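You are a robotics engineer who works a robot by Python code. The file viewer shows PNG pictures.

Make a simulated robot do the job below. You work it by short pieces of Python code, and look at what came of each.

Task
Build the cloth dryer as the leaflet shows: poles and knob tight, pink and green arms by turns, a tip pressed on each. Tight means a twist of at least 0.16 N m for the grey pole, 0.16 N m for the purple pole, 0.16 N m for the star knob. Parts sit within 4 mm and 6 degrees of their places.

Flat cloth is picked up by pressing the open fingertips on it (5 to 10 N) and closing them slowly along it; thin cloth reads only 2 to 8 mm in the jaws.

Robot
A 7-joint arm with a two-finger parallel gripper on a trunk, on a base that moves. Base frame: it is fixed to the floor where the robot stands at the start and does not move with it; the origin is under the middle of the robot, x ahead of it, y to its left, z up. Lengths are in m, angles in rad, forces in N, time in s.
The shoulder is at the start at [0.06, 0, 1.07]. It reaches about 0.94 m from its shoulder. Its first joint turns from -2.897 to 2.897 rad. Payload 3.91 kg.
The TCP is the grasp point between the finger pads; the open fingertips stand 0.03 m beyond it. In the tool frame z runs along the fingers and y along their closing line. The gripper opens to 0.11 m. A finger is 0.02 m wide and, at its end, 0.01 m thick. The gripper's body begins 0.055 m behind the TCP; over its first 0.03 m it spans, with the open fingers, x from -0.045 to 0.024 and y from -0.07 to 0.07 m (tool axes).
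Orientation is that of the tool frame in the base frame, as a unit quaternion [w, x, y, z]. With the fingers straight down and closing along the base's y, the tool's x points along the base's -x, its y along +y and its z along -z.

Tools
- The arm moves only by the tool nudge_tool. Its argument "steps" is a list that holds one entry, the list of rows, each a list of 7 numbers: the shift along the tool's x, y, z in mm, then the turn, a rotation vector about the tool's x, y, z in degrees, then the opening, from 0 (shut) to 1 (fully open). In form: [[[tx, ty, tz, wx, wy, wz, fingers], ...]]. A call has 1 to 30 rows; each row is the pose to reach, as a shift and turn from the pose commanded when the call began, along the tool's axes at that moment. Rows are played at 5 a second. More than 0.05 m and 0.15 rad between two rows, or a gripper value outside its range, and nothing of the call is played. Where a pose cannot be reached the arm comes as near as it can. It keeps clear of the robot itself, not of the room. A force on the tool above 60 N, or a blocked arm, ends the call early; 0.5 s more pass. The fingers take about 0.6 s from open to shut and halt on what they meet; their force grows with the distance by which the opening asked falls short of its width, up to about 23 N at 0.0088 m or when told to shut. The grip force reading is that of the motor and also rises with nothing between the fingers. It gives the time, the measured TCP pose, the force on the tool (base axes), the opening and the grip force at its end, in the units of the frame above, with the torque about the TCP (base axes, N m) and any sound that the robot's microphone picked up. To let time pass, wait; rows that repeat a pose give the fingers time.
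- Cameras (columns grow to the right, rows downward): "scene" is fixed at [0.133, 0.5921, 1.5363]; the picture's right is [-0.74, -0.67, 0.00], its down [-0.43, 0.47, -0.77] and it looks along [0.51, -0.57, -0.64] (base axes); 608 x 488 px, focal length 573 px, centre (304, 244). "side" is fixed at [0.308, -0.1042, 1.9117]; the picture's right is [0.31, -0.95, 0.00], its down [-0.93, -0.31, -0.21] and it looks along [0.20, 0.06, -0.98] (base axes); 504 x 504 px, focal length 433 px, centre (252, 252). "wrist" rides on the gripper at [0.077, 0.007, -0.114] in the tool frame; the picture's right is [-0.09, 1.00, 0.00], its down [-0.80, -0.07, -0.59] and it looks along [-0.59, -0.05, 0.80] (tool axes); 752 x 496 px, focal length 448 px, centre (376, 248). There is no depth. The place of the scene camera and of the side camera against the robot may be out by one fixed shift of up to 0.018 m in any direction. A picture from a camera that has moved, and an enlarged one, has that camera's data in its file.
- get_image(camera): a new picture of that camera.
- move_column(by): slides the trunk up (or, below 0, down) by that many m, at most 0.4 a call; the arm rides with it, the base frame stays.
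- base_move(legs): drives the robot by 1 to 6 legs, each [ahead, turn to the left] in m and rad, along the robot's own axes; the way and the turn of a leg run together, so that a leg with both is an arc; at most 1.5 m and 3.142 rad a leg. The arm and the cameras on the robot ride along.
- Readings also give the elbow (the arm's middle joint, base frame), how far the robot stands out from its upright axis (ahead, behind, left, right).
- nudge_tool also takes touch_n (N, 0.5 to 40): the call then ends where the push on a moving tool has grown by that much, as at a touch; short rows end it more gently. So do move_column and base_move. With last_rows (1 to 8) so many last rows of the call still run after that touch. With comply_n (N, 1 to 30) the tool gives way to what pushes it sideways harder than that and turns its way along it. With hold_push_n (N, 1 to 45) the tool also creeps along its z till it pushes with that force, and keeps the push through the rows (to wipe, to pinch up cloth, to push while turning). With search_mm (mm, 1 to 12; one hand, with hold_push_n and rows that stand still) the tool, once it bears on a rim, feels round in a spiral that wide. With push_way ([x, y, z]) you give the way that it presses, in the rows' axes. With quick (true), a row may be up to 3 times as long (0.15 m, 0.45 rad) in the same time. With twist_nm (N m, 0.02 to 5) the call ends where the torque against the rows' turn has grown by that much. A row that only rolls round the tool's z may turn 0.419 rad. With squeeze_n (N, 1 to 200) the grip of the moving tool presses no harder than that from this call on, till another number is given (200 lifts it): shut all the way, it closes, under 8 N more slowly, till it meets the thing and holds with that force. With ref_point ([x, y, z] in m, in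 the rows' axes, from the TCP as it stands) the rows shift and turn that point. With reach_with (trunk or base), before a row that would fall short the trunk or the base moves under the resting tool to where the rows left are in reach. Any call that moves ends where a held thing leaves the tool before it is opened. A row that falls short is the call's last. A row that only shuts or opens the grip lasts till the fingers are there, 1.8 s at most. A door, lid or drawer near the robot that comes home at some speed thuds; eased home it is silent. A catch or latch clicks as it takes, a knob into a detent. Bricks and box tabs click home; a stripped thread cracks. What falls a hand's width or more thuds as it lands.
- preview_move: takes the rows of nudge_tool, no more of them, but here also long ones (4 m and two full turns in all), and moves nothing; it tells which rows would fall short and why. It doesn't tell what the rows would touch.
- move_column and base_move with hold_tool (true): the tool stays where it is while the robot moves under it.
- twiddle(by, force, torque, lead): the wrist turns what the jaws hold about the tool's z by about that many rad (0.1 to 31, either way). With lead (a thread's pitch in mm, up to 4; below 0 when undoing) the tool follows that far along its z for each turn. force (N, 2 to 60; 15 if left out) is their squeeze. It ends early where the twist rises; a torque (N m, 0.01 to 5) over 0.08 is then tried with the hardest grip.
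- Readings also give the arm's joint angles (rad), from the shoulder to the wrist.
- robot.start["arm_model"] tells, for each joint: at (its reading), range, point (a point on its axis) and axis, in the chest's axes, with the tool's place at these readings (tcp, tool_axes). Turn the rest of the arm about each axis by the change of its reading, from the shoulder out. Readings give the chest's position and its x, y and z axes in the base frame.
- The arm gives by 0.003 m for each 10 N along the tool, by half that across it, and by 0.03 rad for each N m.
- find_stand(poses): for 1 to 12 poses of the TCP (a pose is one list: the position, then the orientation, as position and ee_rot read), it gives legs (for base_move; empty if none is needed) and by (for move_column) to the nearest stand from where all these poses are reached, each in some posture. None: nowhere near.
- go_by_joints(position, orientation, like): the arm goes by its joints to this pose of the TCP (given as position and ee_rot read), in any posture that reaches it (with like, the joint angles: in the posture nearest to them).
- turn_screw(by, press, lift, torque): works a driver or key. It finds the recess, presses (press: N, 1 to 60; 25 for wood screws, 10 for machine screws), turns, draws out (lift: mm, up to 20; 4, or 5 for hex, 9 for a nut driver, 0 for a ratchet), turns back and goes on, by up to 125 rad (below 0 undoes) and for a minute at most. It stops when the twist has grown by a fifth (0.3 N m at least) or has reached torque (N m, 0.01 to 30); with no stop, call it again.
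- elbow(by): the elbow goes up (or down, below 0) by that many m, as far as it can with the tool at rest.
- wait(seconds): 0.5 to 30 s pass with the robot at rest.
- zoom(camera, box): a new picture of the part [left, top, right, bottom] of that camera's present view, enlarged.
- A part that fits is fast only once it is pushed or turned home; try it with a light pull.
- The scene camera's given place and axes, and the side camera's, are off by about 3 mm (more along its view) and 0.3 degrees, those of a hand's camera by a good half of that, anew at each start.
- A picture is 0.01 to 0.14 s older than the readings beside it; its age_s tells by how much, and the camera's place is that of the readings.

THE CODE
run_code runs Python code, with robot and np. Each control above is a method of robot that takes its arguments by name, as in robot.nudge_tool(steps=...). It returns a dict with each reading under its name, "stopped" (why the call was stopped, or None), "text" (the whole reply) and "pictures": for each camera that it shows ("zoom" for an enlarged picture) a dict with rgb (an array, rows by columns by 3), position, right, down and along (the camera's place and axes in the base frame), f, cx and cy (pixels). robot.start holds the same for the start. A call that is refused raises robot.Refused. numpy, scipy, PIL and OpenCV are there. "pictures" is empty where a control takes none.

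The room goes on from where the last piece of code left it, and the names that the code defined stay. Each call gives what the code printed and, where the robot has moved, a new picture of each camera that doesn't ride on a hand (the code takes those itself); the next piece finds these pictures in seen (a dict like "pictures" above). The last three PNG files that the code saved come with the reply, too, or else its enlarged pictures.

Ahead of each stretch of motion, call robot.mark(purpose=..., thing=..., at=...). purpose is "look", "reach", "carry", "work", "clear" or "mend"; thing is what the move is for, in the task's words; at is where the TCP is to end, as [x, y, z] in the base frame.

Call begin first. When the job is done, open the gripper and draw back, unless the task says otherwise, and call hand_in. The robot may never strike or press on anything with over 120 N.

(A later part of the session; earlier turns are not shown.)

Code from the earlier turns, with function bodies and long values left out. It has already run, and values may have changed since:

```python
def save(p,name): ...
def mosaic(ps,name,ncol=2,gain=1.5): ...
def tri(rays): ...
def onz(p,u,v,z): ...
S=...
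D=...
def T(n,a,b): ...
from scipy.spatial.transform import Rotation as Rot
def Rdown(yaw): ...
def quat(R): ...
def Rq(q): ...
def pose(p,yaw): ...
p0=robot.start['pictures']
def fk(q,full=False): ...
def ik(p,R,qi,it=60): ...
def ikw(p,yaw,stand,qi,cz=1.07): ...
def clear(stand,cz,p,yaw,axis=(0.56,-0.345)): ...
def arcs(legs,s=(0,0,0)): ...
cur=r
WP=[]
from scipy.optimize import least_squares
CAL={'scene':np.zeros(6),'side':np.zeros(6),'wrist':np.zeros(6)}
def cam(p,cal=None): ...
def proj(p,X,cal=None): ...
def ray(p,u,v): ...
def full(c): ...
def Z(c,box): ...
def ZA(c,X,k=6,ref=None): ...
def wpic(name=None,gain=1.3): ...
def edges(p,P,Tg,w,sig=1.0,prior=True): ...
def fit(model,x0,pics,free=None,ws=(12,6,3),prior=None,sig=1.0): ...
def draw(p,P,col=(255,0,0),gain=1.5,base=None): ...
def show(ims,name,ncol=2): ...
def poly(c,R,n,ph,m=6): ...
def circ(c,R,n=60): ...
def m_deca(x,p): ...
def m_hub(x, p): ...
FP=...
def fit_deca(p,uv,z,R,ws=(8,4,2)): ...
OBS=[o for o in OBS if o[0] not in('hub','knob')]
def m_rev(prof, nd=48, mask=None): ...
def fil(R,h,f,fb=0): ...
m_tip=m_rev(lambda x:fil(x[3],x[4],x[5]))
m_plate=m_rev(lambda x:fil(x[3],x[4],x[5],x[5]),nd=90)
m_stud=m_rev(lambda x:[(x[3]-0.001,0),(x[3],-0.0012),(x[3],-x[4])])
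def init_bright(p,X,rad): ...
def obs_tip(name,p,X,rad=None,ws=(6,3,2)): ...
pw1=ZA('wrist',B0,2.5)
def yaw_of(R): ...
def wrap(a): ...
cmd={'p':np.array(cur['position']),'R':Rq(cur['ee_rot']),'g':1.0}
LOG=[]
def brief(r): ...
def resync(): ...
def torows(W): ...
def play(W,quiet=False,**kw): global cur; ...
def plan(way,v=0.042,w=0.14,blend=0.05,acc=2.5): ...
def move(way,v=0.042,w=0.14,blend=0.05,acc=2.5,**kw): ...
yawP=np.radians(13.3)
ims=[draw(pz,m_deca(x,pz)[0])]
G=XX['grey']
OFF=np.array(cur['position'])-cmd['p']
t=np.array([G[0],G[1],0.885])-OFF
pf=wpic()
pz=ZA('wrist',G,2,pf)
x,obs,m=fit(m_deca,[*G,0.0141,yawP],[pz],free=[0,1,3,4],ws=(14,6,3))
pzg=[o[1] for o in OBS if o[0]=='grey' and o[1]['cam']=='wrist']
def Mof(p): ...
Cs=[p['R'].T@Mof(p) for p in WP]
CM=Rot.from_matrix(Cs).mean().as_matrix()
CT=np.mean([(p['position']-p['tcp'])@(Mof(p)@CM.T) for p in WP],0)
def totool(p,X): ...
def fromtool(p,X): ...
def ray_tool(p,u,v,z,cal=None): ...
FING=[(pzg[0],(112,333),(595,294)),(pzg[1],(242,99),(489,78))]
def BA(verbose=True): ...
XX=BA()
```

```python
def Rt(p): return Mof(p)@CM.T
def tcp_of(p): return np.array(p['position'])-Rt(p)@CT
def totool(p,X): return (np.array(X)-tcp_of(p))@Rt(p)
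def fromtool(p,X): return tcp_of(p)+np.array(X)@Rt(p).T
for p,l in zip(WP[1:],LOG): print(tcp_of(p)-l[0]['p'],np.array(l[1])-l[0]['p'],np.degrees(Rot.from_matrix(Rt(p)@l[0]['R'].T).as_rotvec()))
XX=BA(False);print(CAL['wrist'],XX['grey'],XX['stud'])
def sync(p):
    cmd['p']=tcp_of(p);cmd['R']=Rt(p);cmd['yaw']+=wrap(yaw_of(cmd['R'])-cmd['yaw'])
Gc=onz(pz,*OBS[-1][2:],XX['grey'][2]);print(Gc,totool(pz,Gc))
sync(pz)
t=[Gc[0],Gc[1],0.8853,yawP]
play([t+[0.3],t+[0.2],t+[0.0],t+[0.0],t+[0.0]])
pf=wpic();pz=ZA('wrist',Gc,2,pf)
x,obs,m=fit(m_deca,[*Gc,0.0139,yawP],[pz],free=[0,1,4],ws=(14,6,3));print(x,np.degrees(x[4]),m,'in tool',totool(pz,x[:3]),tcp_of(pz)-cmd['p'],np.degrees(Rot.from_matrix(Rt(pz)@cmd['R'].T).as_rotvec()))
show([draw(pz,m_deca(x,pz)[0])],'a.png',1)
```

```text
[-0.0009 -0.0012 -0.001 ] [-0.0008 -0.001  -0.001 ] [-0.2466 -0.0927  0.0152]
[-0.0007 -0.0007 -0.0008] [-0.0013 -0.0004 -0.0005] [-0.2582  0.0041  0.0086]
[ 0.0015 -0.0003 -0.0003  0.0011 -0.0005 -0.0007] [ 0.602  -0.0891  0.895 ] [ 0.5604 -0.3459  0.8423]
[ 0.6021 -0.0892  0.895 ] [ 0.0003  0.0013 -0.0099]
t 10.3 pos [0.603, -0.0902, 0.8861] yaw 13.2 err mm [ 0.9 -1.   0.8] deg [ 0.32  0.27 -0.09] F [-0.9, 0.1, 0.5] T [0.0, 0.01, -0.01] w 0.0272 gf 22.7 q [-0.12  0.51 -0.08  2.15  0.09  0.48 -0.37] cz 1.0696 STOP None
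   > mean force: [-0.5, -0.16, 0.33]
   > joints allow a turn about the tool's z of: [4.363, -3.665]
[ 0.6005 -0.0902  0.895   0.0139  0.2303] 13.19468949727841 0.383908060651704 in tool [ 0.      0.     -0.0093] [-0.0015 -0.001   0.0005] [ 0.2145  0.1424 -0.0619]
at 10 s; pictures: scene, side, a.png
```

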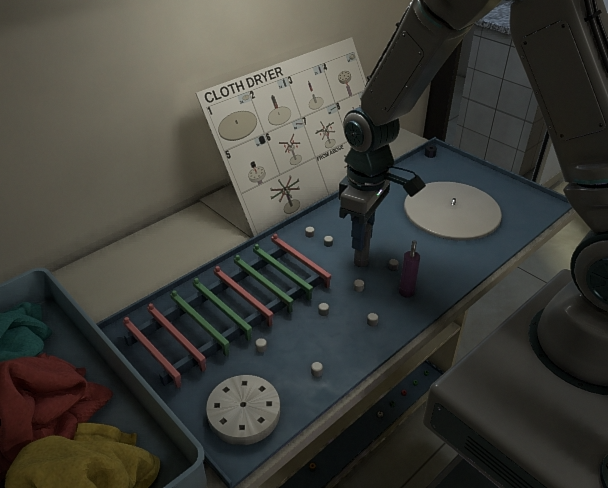

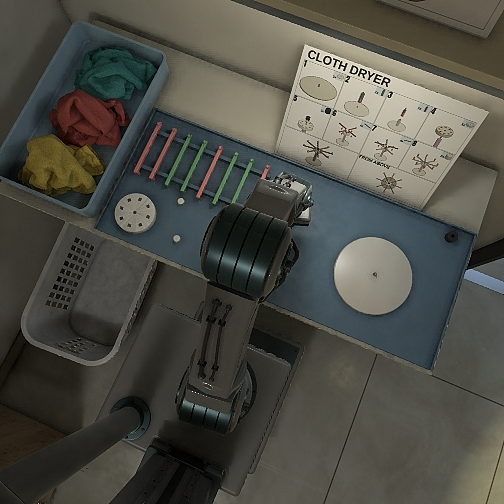

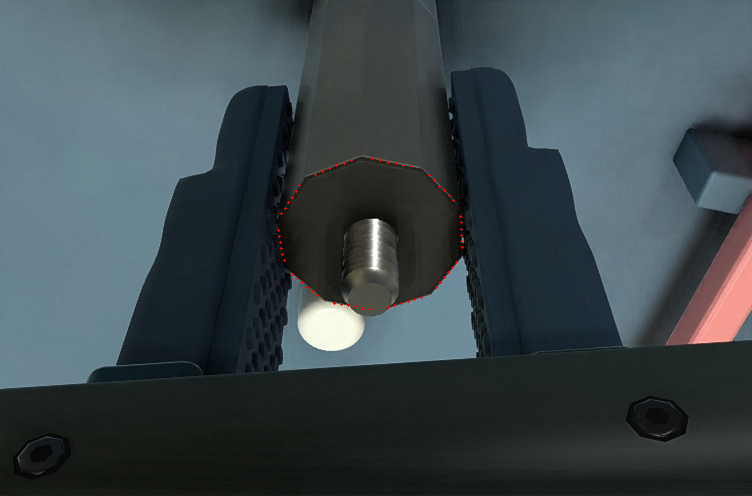

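```python
B=XX['stud']
xpl,obs,m=fit(m_plate,[B[0],B[1],B[2]-0.014,0.0995,0.018,0.004],[S[3],D[4],pw1,FP['stud'][0]],ws=(14,8,4,2));print('plate',xpl,m)
ims=[draw(p,m_plate(xpl,p)[0],gain=1) for p in (S[3],D[4],pw1)]
robot.mark(purpose='carry',thing='grey pole',at=[float(B[0]),float(B[1]),0.918])
move([(Gc[0],Gc[1],0.945,yawP,0),(B[0],B[1],0.95),(B[0],B[1],0.928)],blend=0.03)
pf=wpic();ps=ZA('scene',B+[0,0,0.03],5);pd=ZA('side',B,5)
show(ims,'a.png',3)
show([draw(pf,m_plate(xpl,pf)[0],gain=1),ps['rgb']*1,pd['rgb']],'b.png',3)
```

```text
plate [ 0.5607 -0.3461  0.8194  0.0996  0.0089  0.0022] 0.2755470090558002
t 13.0 pos [0.5603, -0.3461, 0.9282] yaw 13.2 err mm [-0.1 -0.2  0.2] deg [ 0.32  0.27 -0.09] F [0.2, -0.2, -0.9] T [-0.02, 0.0, -0.03] w 0.0272 gf 22.6 q [ 0.41  0.51 -0.17  1.97  0.13  0.68 -0.99] cz 1.0696 STOP None
   > joints allow a turn about the tool's z of: [4.887, -3.142]
at 13 s; pictures: scene, side
```

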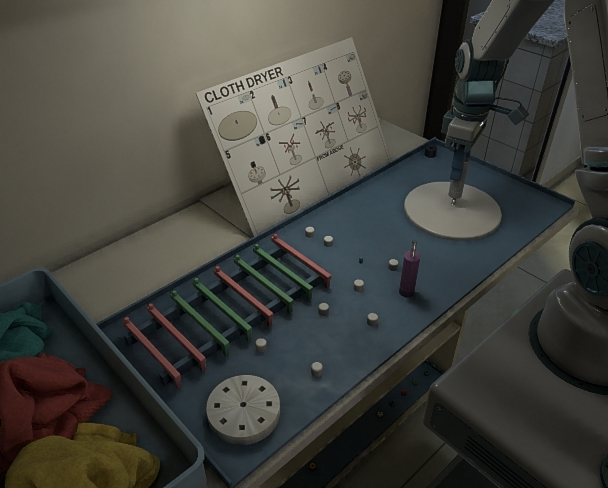

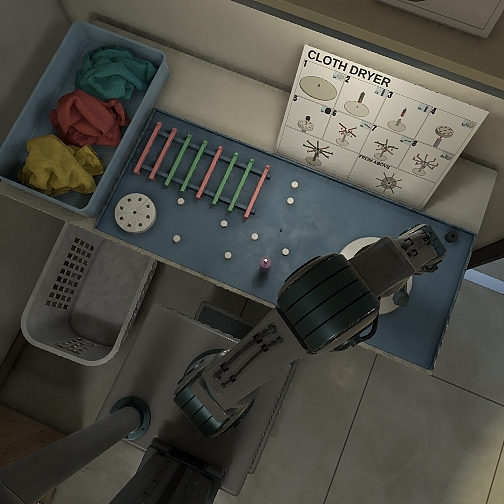

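```python
show([draw(pf,m_plate(xpl,pf)[0],gain=1),draw(ps,np.array([B]),gain=1.6)]+ims[:1]+ims[2:],'a.png',2)
x,obs,m=fit(m_plate,xpl,[pf],free=[0,1],ws=(8,4,2));print(x,m,totool(pf,[x[0],x[1],B[2]]),tcp_of(pf)-cmd['p'],np.degrees(Rot.from_matrix(Rt(pf)@cmd['R'].T).as_rotvec()))
```

```text
[ 0.5601 -0.3451  0.8194  0.0996  0.0089  0.0022] 0.5165431991605673 [ 0.0001 -0.0008  0.0854] [-0.0001  0.0012 -0.0003] [ 0.2719  0.1538 -0.0086]
at 13 s; pictures: a.png
```

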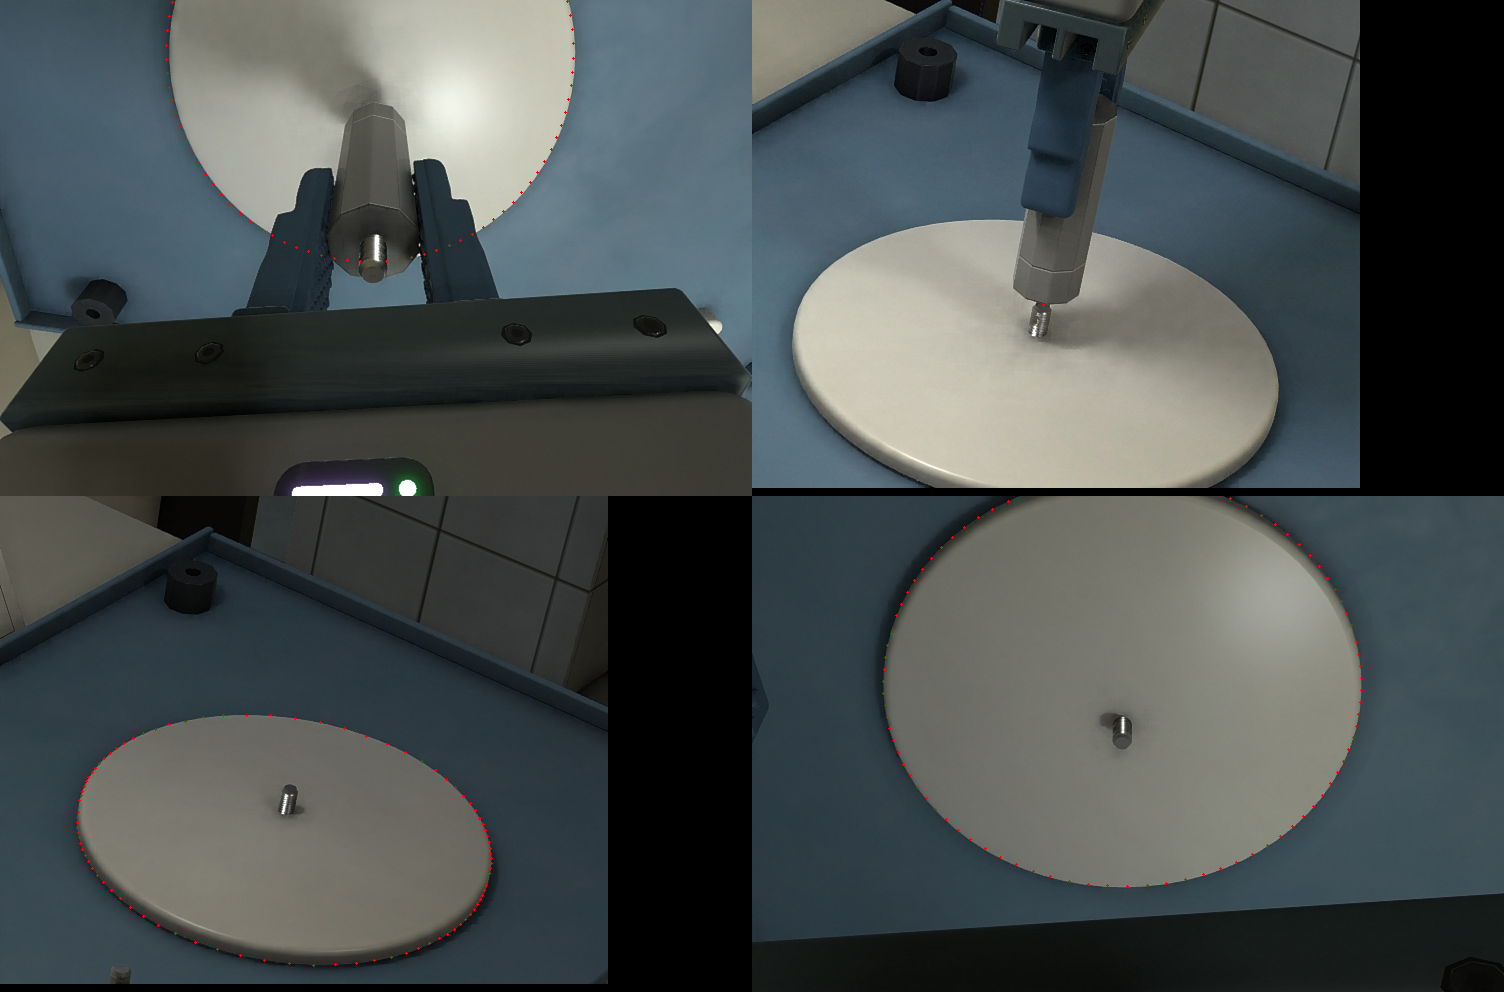

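```python
def m_prism(x,p):
    # x: bottom centre(3), R, phase, length shown; near bottom edges + the two silhouette edges
    o,_=cam(p);c=np.array(x[:3]);a=x[4]+np.arange(11)*np.pi/5;V=c+x[3]*np.stack([np.cos(a),np.sin(a),0*a],1)
    P,Tg=poly(c,x[3],10,x[4]);n=np.stack([Tg[:,1],-Tg[:,0],0*Tg[:,0]],1);v=o-P;v[:,2]=0;v/=np.linalg.norm(v,axis=1)[:,None]
    vis=(n*v).sum(1)>0.25
    s=np.cross(V[:10]-o,c-o)[:,2];E=[V[np.argmax(s)],V[np.argmin(s)]]
    Q=np.vstack([e+np.outer(np.linspace(0.002,x[5],10),[0,0,1]) for e in E])
    return np.vstack([P,Q]),np.vstack([Tg,np.tile([0,0,1.],(20,1))]),np.r_[vis,np.ones(20,bool)]
zb=cmd['p'][2]-0.076
pz=ZA('wrist',[B[0],B[1],zb],5,pf);ps=ZA('scene',B,6);ims=[]
for p in (pz,ps):
    x,obs,m=fit(m_prism,[B[0],B[1],zb,0.0143,yawP,0.02],[p],free=[0,1,3],ws=(8,4,2));print(x,m,totool(pz,x[:3]))
    P,_,v=m_prism(x,p);ims.append(draw(p,P[v],gain=1.2))
show(ims,'a.png')
```

```text
[ 0.5603 -0.3455  0.852   0.0139  0.2321  0.02  ] 0.04526178055623966 [ 0.0001 -0.0012  0.0757]
[ 0.5605 -0.3453  0.852   0.0139  0.2321  0.02  ] 0.055793205314954214 [-0.0001 -0.001   0.0757]
at 13 s; pictures: a.png
```

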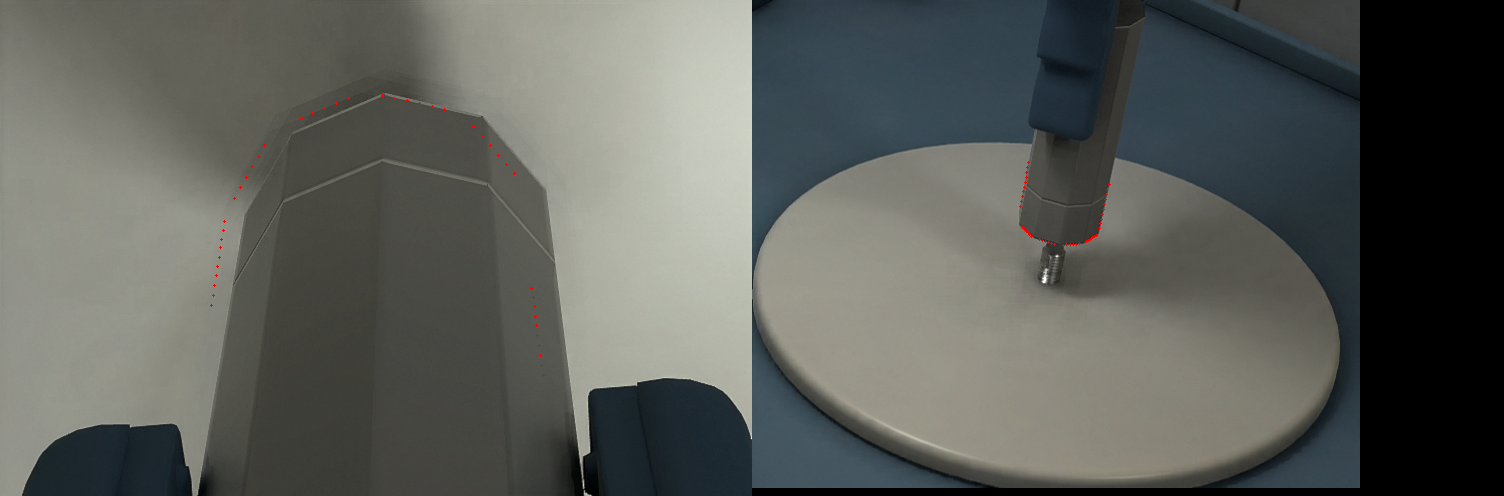

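```python
ims=[]
x,obs,m=fit(m_prism,[*fromtool(pz,[0,0.001,0.076])[:2],zb,0.014,yawP,0.02],[pz],free=[0,1,3],ws=(20,8,4,2));print(x,m,totool(pz,x[:3]))
P,_,v=m_prism(x,pz);ims.append(draw(pz,P[v],gain=1.2));xb=x
pz2=ZA('wrist',[B[0]+0.02,B[1],B[2]],1.6,pf)
x,obs,m=fit(m_plate,xpl,[pz2],free=[0,1],ws=(8,4,2));print(x,m,totool(pz2,[x[0],x[1],zb]));ims.append(draw(pz2,m_plate(x,pz2)[0],gain=1))
x2,obs,m=fit(m_plate,xpl,[pz2],free=[0,1,2],ws=(8,4,2));print(x2,m)
x2,obs,m=fit(m_stud,[*B,0.004,0.014],[ps],free=[0,1],ws=(4,2));print(x2,m)
print(pz['position'],pf['position'],pz2['position'])
show(ims,'a.png')
```

```text
[ 0.5609 -0.3435  0.852   0.0144  0.2321  0.02  ] 0.7479719786843979 [-0.0009  0.0006  0.0757]
[ 0.5601 -0.3451  0.8194  0.0996  0.0089  0.0022] 0.7727055499449201 [ 0.0002 -0.0007  0.0757]
[ 0.5608 -0.345   0.8187  0.0996  0.0089  0.0022] 0.11058679028490774
[ 0.5603 -0.3461  0.8423  0.004   0.014 ] 1.0935945164718905
[ 0.4849 -0.3569  1.0431] [ 0.4849 -0.3569  1.0431] [ 0.4849 -0.3569  1.0431]
at 13 s; pictures: a.png
```

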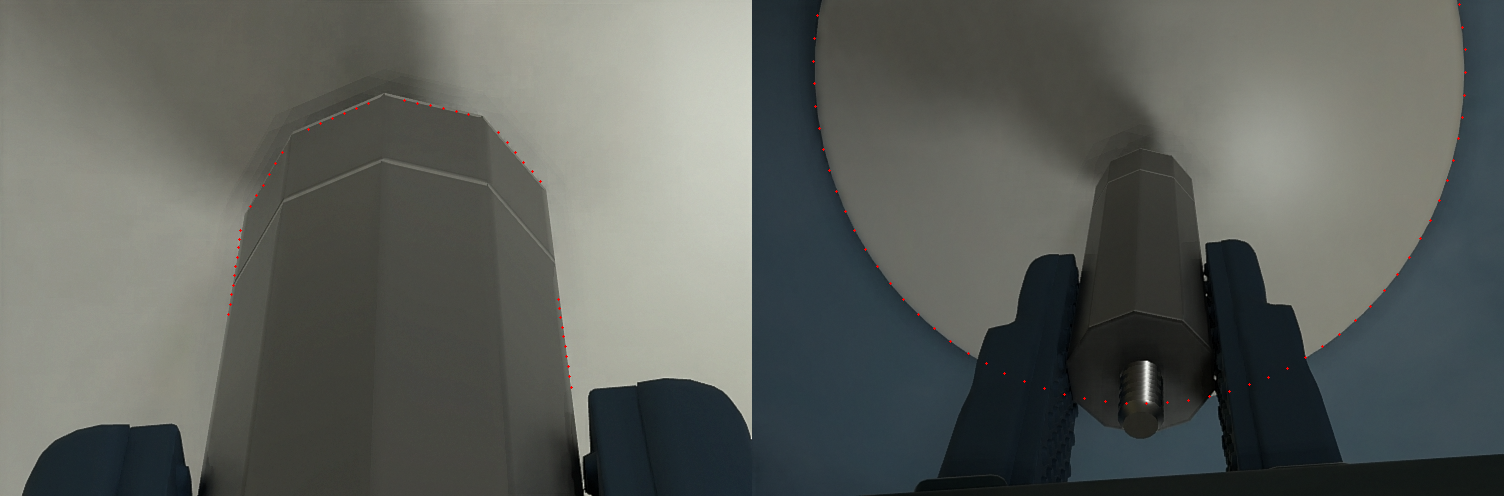

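```python
cmd['R']=Rot.from_rotvec(np.radians([0.22,0.15,0])).as_matrix()@cmd['R']; cmd['p']=cmd['p']+[0,0.0006,0]
W=[[B[0],B[1],z,yawP,0] for z in (0.925,0.922,0.920,0.918,0.916,0.914,0.912,0.910,0.908)]
r=play(W,touch_n=4)
ps=ZA('scene',B,6);mosaic([ps],'a.png',1)
```

```text
t 15.5 pos [0.5594, -0.3469, 0.9083] yaw 13.3 err mm [-1.  -1.   0.3] deg [-0.2  -0.25  0.03] F [0.1, 0.3, -0.1] T [-0.01, 0.0, -0.03] w 0.0272 gf 23.1 q [ 0.41  0.55 -0.16  1.98  0.14  0.62 -1.  ] cz 1.0696 STOP stopped in row 9: the force on the tool changed by as much as was asked; the commanded pose now lies on the row's line, as far along as the tool got
   > joints allow a turn about the tool's z of: [4.887, -3.142]
   > stopped in row 9: the force on the tool changed by as much as was asked; the commanded pose now lies on the row's line, as far along as the tool got
at 15 s; pictures: scene, side, a.png
```

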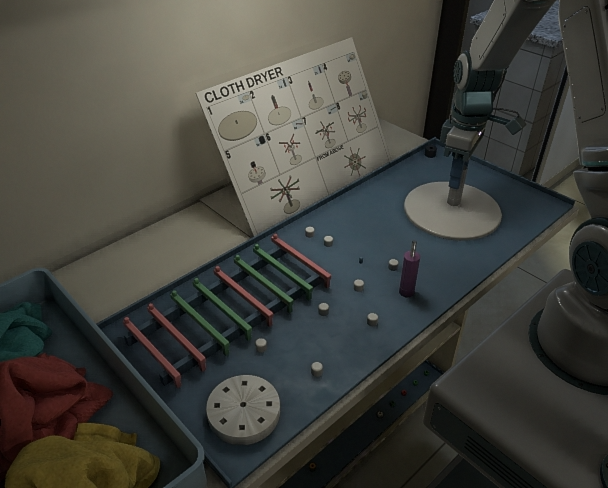

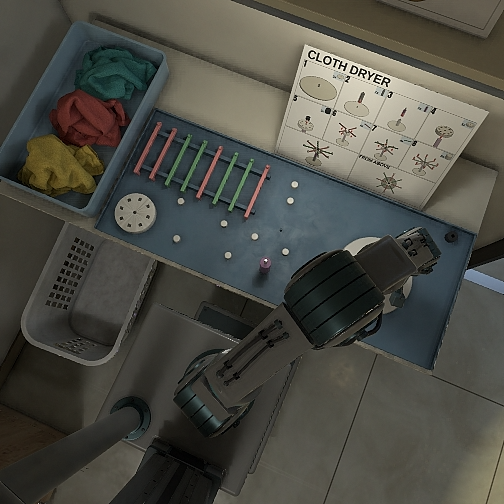

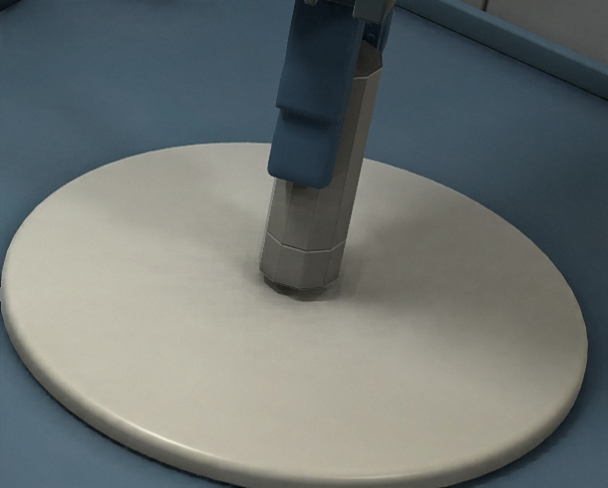

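```python
cmd['p'][2]=0.9083
pA=wpic();psA=ps
robot.mark(purpose='work',thing='grey pole',at=[float(B[0]),float(B[1]),0.904])
ang=np.r_[0.1,0.3,np.arange(0.6,2.95,0.3),np.pi-0.1,np.pi]
W=[[*cmd['p'],yawP-a,0] for a in ang]
r=play(W,hold_push_n=5,twist_nm=0.15)
pB=wpic();ps=ZA('scene',B,6)
mosaic([pA,pB,psA,ps],'a.png',2,1.2)
```

```text
t 18.3 pos [0.5581, -0.3472, 0.9078] yaw -166.7 err mm [-2.3 -1.3 -0.5] deg [0.11 0.01 0.03] F [-8.4, -2.6, 1.4] T [0.01, 0.13, 0.03] w 0.0272 gf 23.0 q [-0.13  0.74 -0.89  1.98  0.8   0.82  1.59] cz 1.0692 STOP None
   > joints allow a turn about the tool's z of: [1.745, -6.283]
at 18 s; pictures: scene, side, a.png
```

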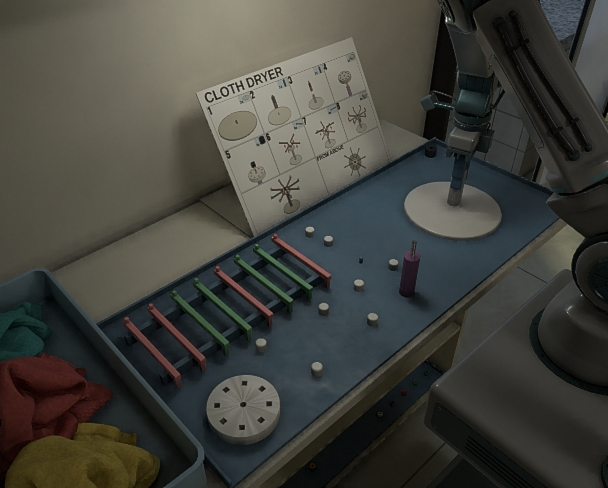

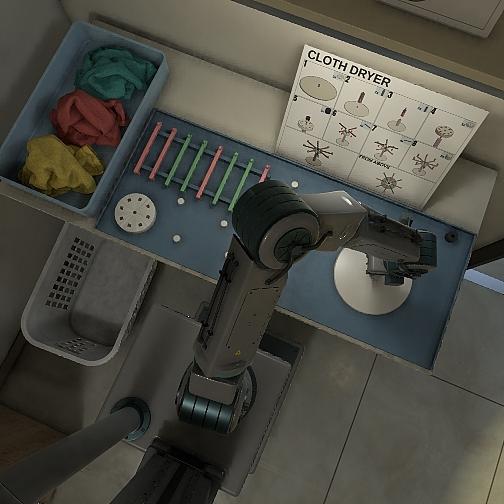

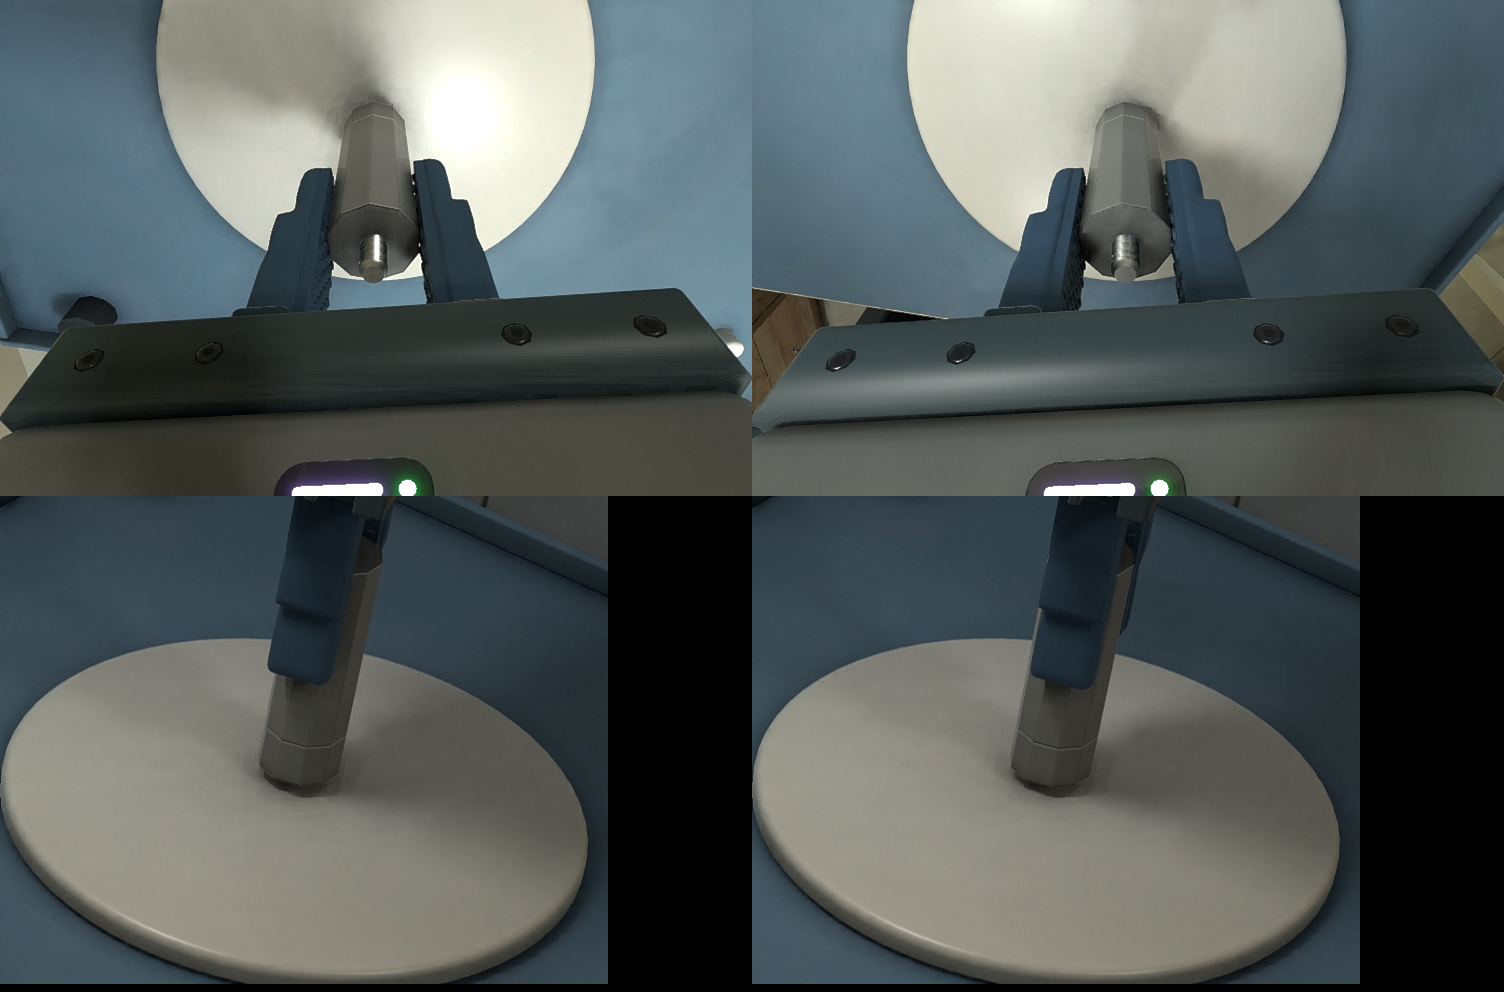

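```python
for p in (FP['stud'][0],psA,ps):
    x,obs,m=fit(m_plate,xpl,[p],free=[0,1],ws=(8,4,2));print('plate',x[:2]*1000,m)
for p in (psA,ps):
    x,obs,m=fit(m_prism,[B[0],B[1],0.832,0.0139,yawP,0.02],[p],free=[0,2],ws=(6,4,2));print('pole',x[:3]*1000,m)
for p in (pA,pB):
    x,obs,m=fit(m_plate,xpl,[p],free=[0,1,2],ws=(8,4,2));print('wrist plate',x[:3]*1000,m,totool(p,x[:3])*1000,'tcp',tcp_of(p)*1000,np.degrees(Rot.from_matrix(Rt(p)@Rdown(yaw_of(Rt(p))).T).as_rotvec()))
ps2=ZA('scene',[B[0],B[1],0.93],4)
mosaic([ps2],'a.png',1,2)
print(robot.wait(seconds=0.5)['text'])
```

```text
plate [ 560.5478 -345.9562] 0.22532090443305922
plate [ 560.5225 -345.8112] 0.29709555334860493
plate [ 560.5506 -345.7893] 0.273517738350596
pole [ 560.4807 -345.8679  829.374 ] 1.1705060081231478
pole [ 560.5155 -345.8679  832.9089] 0.43901624280963325
wrist plate [ 559.5695 -346.5486  819.7878] 0.08265655199681654 [-0.188   0.3324 89.6729] tcp [ 559.3703 -346.6448  909.4612] [-0.1727 -0.0587  0.    ]
wrist plate [ 557.5376 -348.5306  818.2674] 0.09105203197673586 [-0.3662  0.1439 89.1242] tcp [ 558.0586 -348.2756  907.3905] [-0.019   0.1276  0.    ]
time_s: 18.8
position: [0.5582, -0.3472, 0.9078]
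ee_rot: [-0.002, 0.993, 0.116, -0.001]
force: [-9.1, -0.7, 1.8]
mean force: [-9.33, -0.16, 2.64]
torque: [-0.03, -0.17, 0.02]
grip_width: 0.0272
grip_force: 22.8
joint angles: [-0.131, 0.742, -0.887, 1.984, 0.799, 0.815, 1.588]
elbow: [0.4641, -0.0904, 1.3361]
trunk travel left (down, up): [-0.515, 0.095]
robot x, y, heading: [0.1285, -0.0645, -0.101]
stands out: [0.554, 0.252, 0.258, 0.301]
chest position: [0.1312, -0.0632, 1.0692]
chest axes: [[0.995, -0.1002, 0.0009], [0.1002, 0.995, 0.0], [-0.0009, 0.0001, 1.0]]
at 19 s; pictures: scene, side, a.png
```

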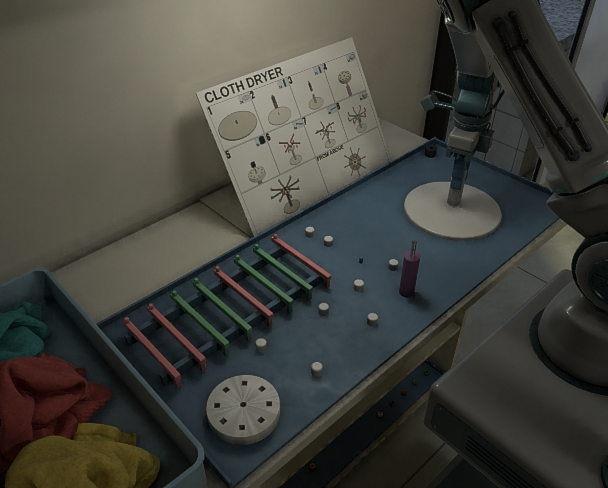

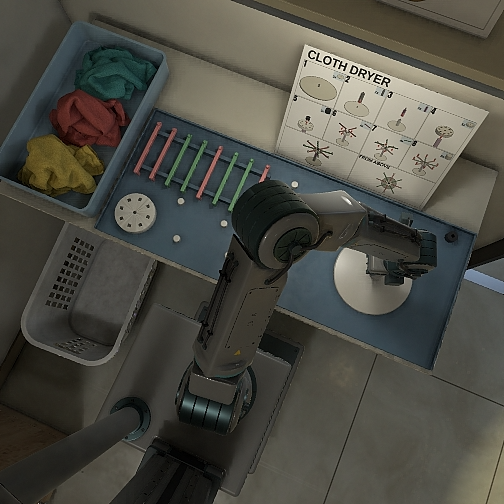

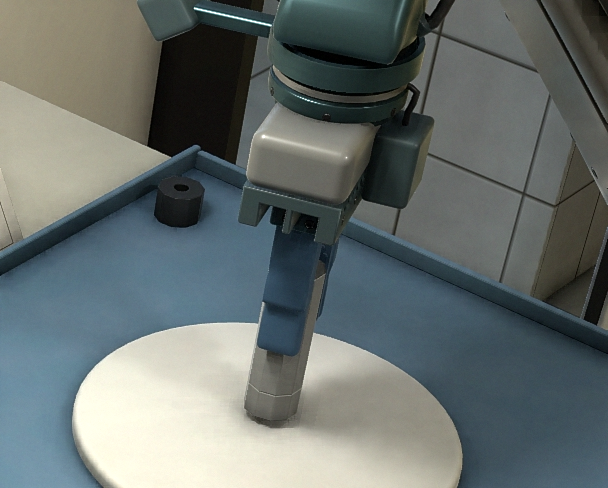

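```python
cmd['p'][2]=0.9070
t=cmd['p']+[-0.0014,-0.0001,0]
r=play([[*t,cmd['yaw'],0]]*5)
```

```text
t 19.8 pos [0.5582, -0.3472, 0.9078] yaw -166.7 err mm [-0.8 -1.2  0.8] deg [0.1  0.13 0.03] F [-5.6, -0.8, 2.5] T [-0.01, 0.21, -0.03] w 0.0272 gf 22.8 q [-0.13  0.74 -0.89  1.98  0.8   0.82  1.59] cz 1.0692 STOP None
   > mean force: [-5.97, -0.77, 2.58]
   > joints allow a turn about the tool's z of: [1.745, -6.283]
at 20 s; pictures: scene, side
```

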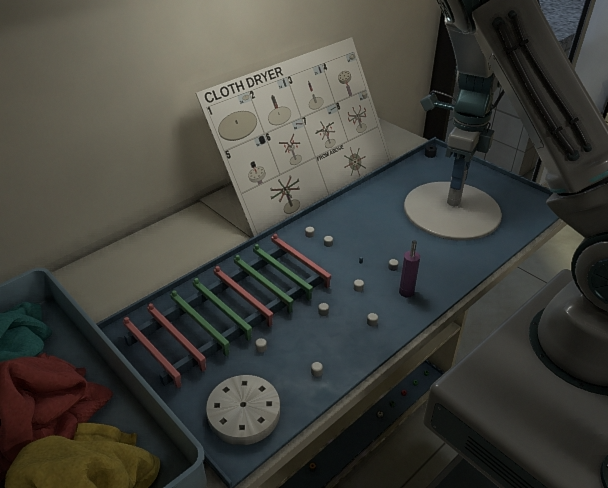

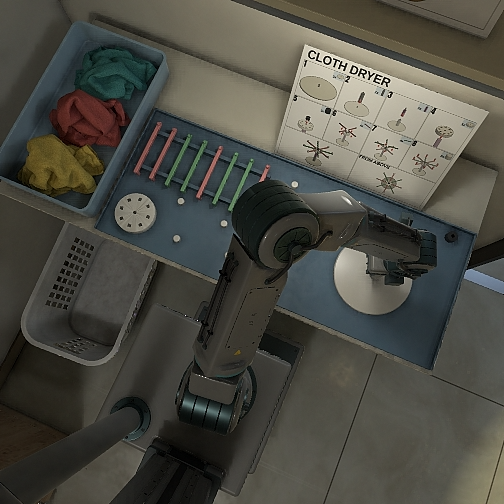

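```python
r=robot.twiddle(by=25,force=15,torque=0.25,lead=1.25);cur=r;print(r['text'])
pC=wpic();ps=ZA('scene',B,6)
mosaic([pC,ps],'a.png',2,1.2)
```

```text
time_s: 83.8
position: [0.5582, -0.3469, 0.9043]
ee_rot: [-0.005, 0.831, -0.556, -0.006]
force: [0.4, 0.0, 0.5]
mean force: [-0.22, -0.02, -0.12]
torque: [0.0, 0.01, -0.02]
grip_width: 0.0424
grip_force: 0.0
joint angles: [-0.199, 0.822, -1.002, 1.979, 0.92, 0.899, 2.909]
elbow: [0.4829, -0.0741, 1.3171]
trunk travel left (down, up): [-0.515, 0.095]
robot x, y, heading: [0.1285, -0.0645, -0.101]
stands out: [0.515, 0.252, 0.258, 0.339]
chest position: [0.1306, -0.0632, 1.0701]
chest axes: [[0.995, -0.1001, -0.0001], [0.1001, 0.995, 0.0], [0.0001, 0.0, 1.0]]
fingers rolled: 20.246
strokes: 7
at 84 s; pictures: scene, side, a.png
```

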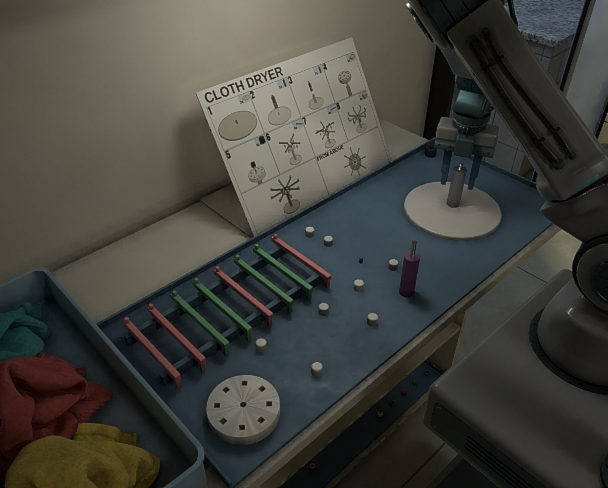

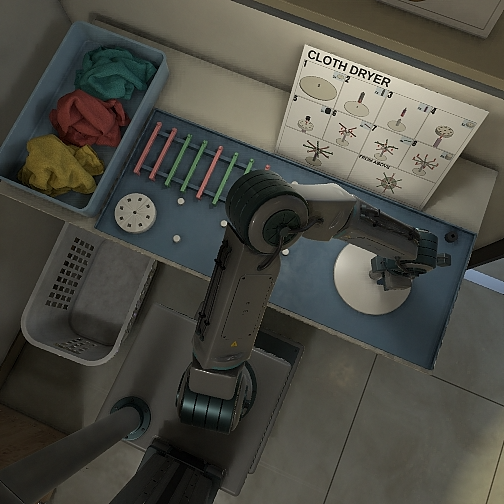

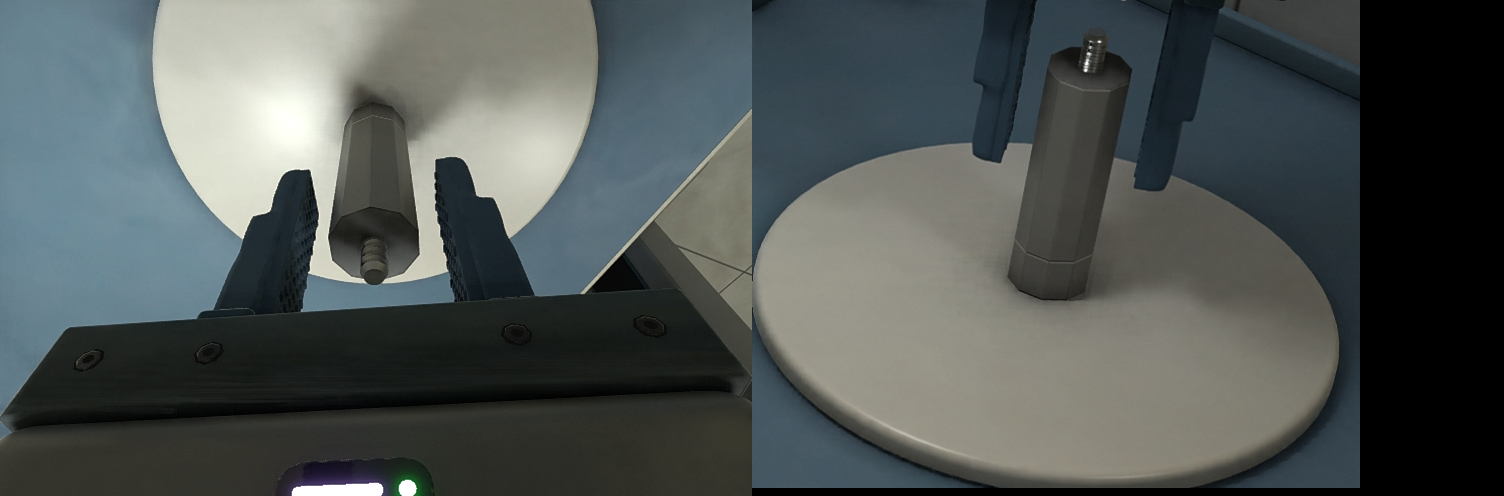

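```python
print({k:v for k,v in r.items() if k not in('text','pictures')})
pz=ZA('wrist',[B[0],B[1],0.913],2,pC)
best=None
for ph in np.arange(6)*np.pi/30:
    x,obs,m=fit(m_deca,[*fromtool(pz,[0,0,-0.0095])[:2],0.914,0.0139,ph],[pz],free=[0,1,3,4],ws=(14,6,3))
    if best is None or m<best[1]: best=(x,m)
x,m=best;print(x,np.degrees(x[4])%36,m,totool(pz,x[:3]));ims=[draw(pz,m_deca(x,pz)[0])]
OBS.append(('greytop',pz,*proj(pz,x[:3])))
ps=ZA('scene',[B[0],B[1],0.89],6)
x2,obs,m=fit(m_deca,[B[0],B[1],0.914,0.0139,x[4]],[ps],free=[0,2,3,4],ws=(8,4,2));print(x2,np.degrees(x2[4])%36,m);ims.append(draw(ps,m_deca(x2,ps)[0]))
OBS.append(('greytop',ps,*proj(ps,x2[:3])))
x,obs,m=fit(m_plate,xpl,[pC],free=[0,1,2],ws=(8,4,2));print('wrist plate',x[:3]*1000,m,totool(pC,x[:3])*1000,'tcp',tcp_of(pC)*1000,np.degrees(Rot.from_matrix(Rt(pC)@Rdown(yaw_of(Rt(pC))).T).as_rotvec()),np.degrees(yaw_of(Rt(pC))))
show(ims,'a.png')
```

```text
{'stopped': None, 'time_s': 83.8, 'position': [0.5582, -0.3469, 0.9043], 'ee_rot': [-0.005, 0.831, -0.556, -0.006], 'force': [0.4, 0.0, 0.5], 'mean force': [-0.22, -0.02, -0.12], 'torque': [0.0, 0.01, -0.02], 'grip_width': 0.0424, 'grip_force': 0.0, 'joint angles': [-0.199, 0.822, -1.002, 1.979, 0.92, 0.899, 2.909], 'elbow': [0.4829, -0.0741, 1.3171], 'trunk travel left (down, up)': [-0.515, 0.095], 'robot x, y, heading': [0.1285, -0.0645, -0.101], 'stands out': [0.515, 0.252, 0.258, 0.339], 'chest position': [0.1306, -0.0632, 1.0701], 'chest axes': [[0.995, -0.1001, -0.0001], [0.1001, 0.995, 0.0], [0.0001, 0.0, 1.0]], 'fingers rolled': 20.246, 'strokes': 7}
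[ 0.559  -0.3472  0.914   0.0137  0.0739] 4.232983498678029 0.08569038230591774 [-0.0004  0.0003 -0.0097]
[ 0.5607 -0.3459  0.9128  0.0142  0.0622] 3.5659737457015197 0.21431392522364318
wrist plate [ 558.4793 -345.6693  818.4049] 0.11564914681049612 [-0.6072  0.306  85.913 ] tcp [ 559.354  -347.2609  904.3014] [0.7652 0.2401 0.0005] 112.44803802396726
at 84 s; pictures: a.png
```

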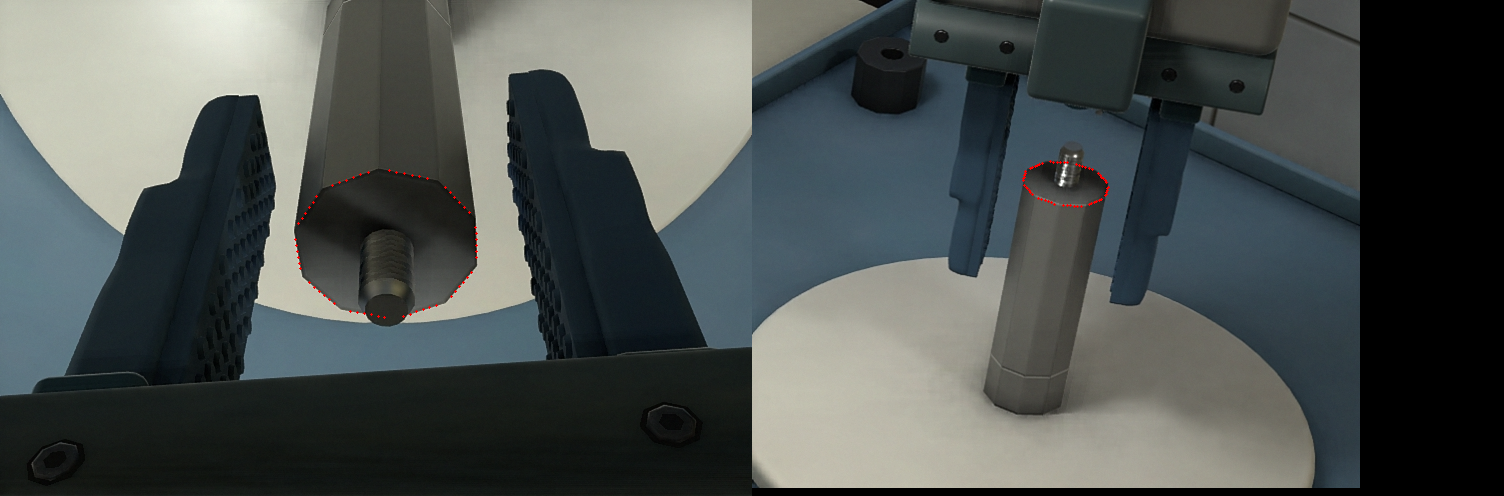

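```python
def localize(p,items,ws=(10,5,2),sp=0.002,sr=0.02):
    # refine the picture's own pose against known models; items: list of (model,x)
    y=np.zeros(6);M0=Mof(p);o0=np.array(p['position'])
    def mk(y):
        q=dict(p);M=Rot.from_rotvec(y[3:]).as_matrix()@M0;q['position']=o0+y[:3];q['right'],q['down'],q['along']=M.T;return q
    for w in ws:
        q=mk(y);ob=[]
        for mo,x in items:
            P,Tg,vis=mo(x,q);e,n,ok,b=edges(q,P,Tg,w);ob.append((P[ok&vis],e[ok&vis],n[ok&vis]))
        P,e,n=[np.vstack(a) for a in zip(*ob)]
        s=least_squares(lambda y:np.r_[((proj(mk(y),P)-e)*n).sum(1),y[:3]/sp*0.3,y[3:]/sr*0.3],y,loss='cauchy',f_scale=max(0.4,w/5),x_scale=1e-3);y=s.x
    return mk(y),y,np.median(abs(s.fun))
for p in (pA,pB,pC):
    q,y,m=localize(p,[(m_plate,xpl)]);print(y*1000,m,'tilt',np.degrees(Rot.from_matrix(Rt(q)@Rdown(yaw_of(Rt(q))).T).as_rotvec()),'read',np.degrees(Rot.from_matrix(Rt(p)@Rdown(yaw_of(Rt(p))).T).as_rotvec()),tcp_of(q))
r=robot.twiddle(by=9,force=15,torque=0.25,lead=1.25);cur=r;print(r['text'])
pD=wpic();ps=ZA('scene',[B[0],B[1],0.87],6)
mosaic([pD,ps],'a.png',2,1.2)
```

```text
[ 1.9329  0.7714 -0.1147 -2.2403  2.86    4.017 ] 0.08644280567240992 tilt [-0.3011  0.1042 -0.0004] read [-0.1727 -0.0587  0.    ] [ 0.5609 -0.3458  0.9091]
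[ 2.7479  0.9708  1.3207  4.3279 -1.4774 -5.272 ] 0.08434463634293735 tilt [ 0.2294  0.0424 -0.    ] read [-0.019   0.1276  0.    ] [ 0.5609 -0.3464  0.9085]
[  1.1899   0.7776   1.5393  -5.3858  -0.6489 -10.5895] 0.11936490392484811 tilt [ 0.4589  0.1965 -0.0001] read [0.7652 0.2401 0.0005] [ 0.5614 -0.3468  0.9054]
time_s: 104.7
position: [0.5585, -0.3474, 0.9041]
ee_rot: [-0.002, 0.876, 0.482, 0.006]
force: [0.2, 0.6, -0.6]
mean force: [-0.19, -0.24, -0.3]
torque: [0.0, -0.01, -0.02]
grip_width: 0.0424
grip_force: 0.1
joint angles: [0.148, 0.604, -0.506, 1.984, 0.478, 0.672, 1.073]
elbow: [0.4211, -0.1472, 1.3645]
trunk travel left (down, up): [-0.515, 0.095]
robot x, y, heading: [0.1285, -0.0645, -0.101]
stands out: [0.518, 0.252, 0.258, 0.302]
chest position: [0.1306, -0.0633, 1.0701]
chest axes: [[0.995, -0.1001, -0.0001], [0.1001, 0.995, 0.0], [0.0001, 0.0, 1.0]]
fingers rolled: 1.501
strokes: 3
stopped: the twist at the wrist rose to the torque asked for
at 105 s; pictures: scene, side, a.png
```

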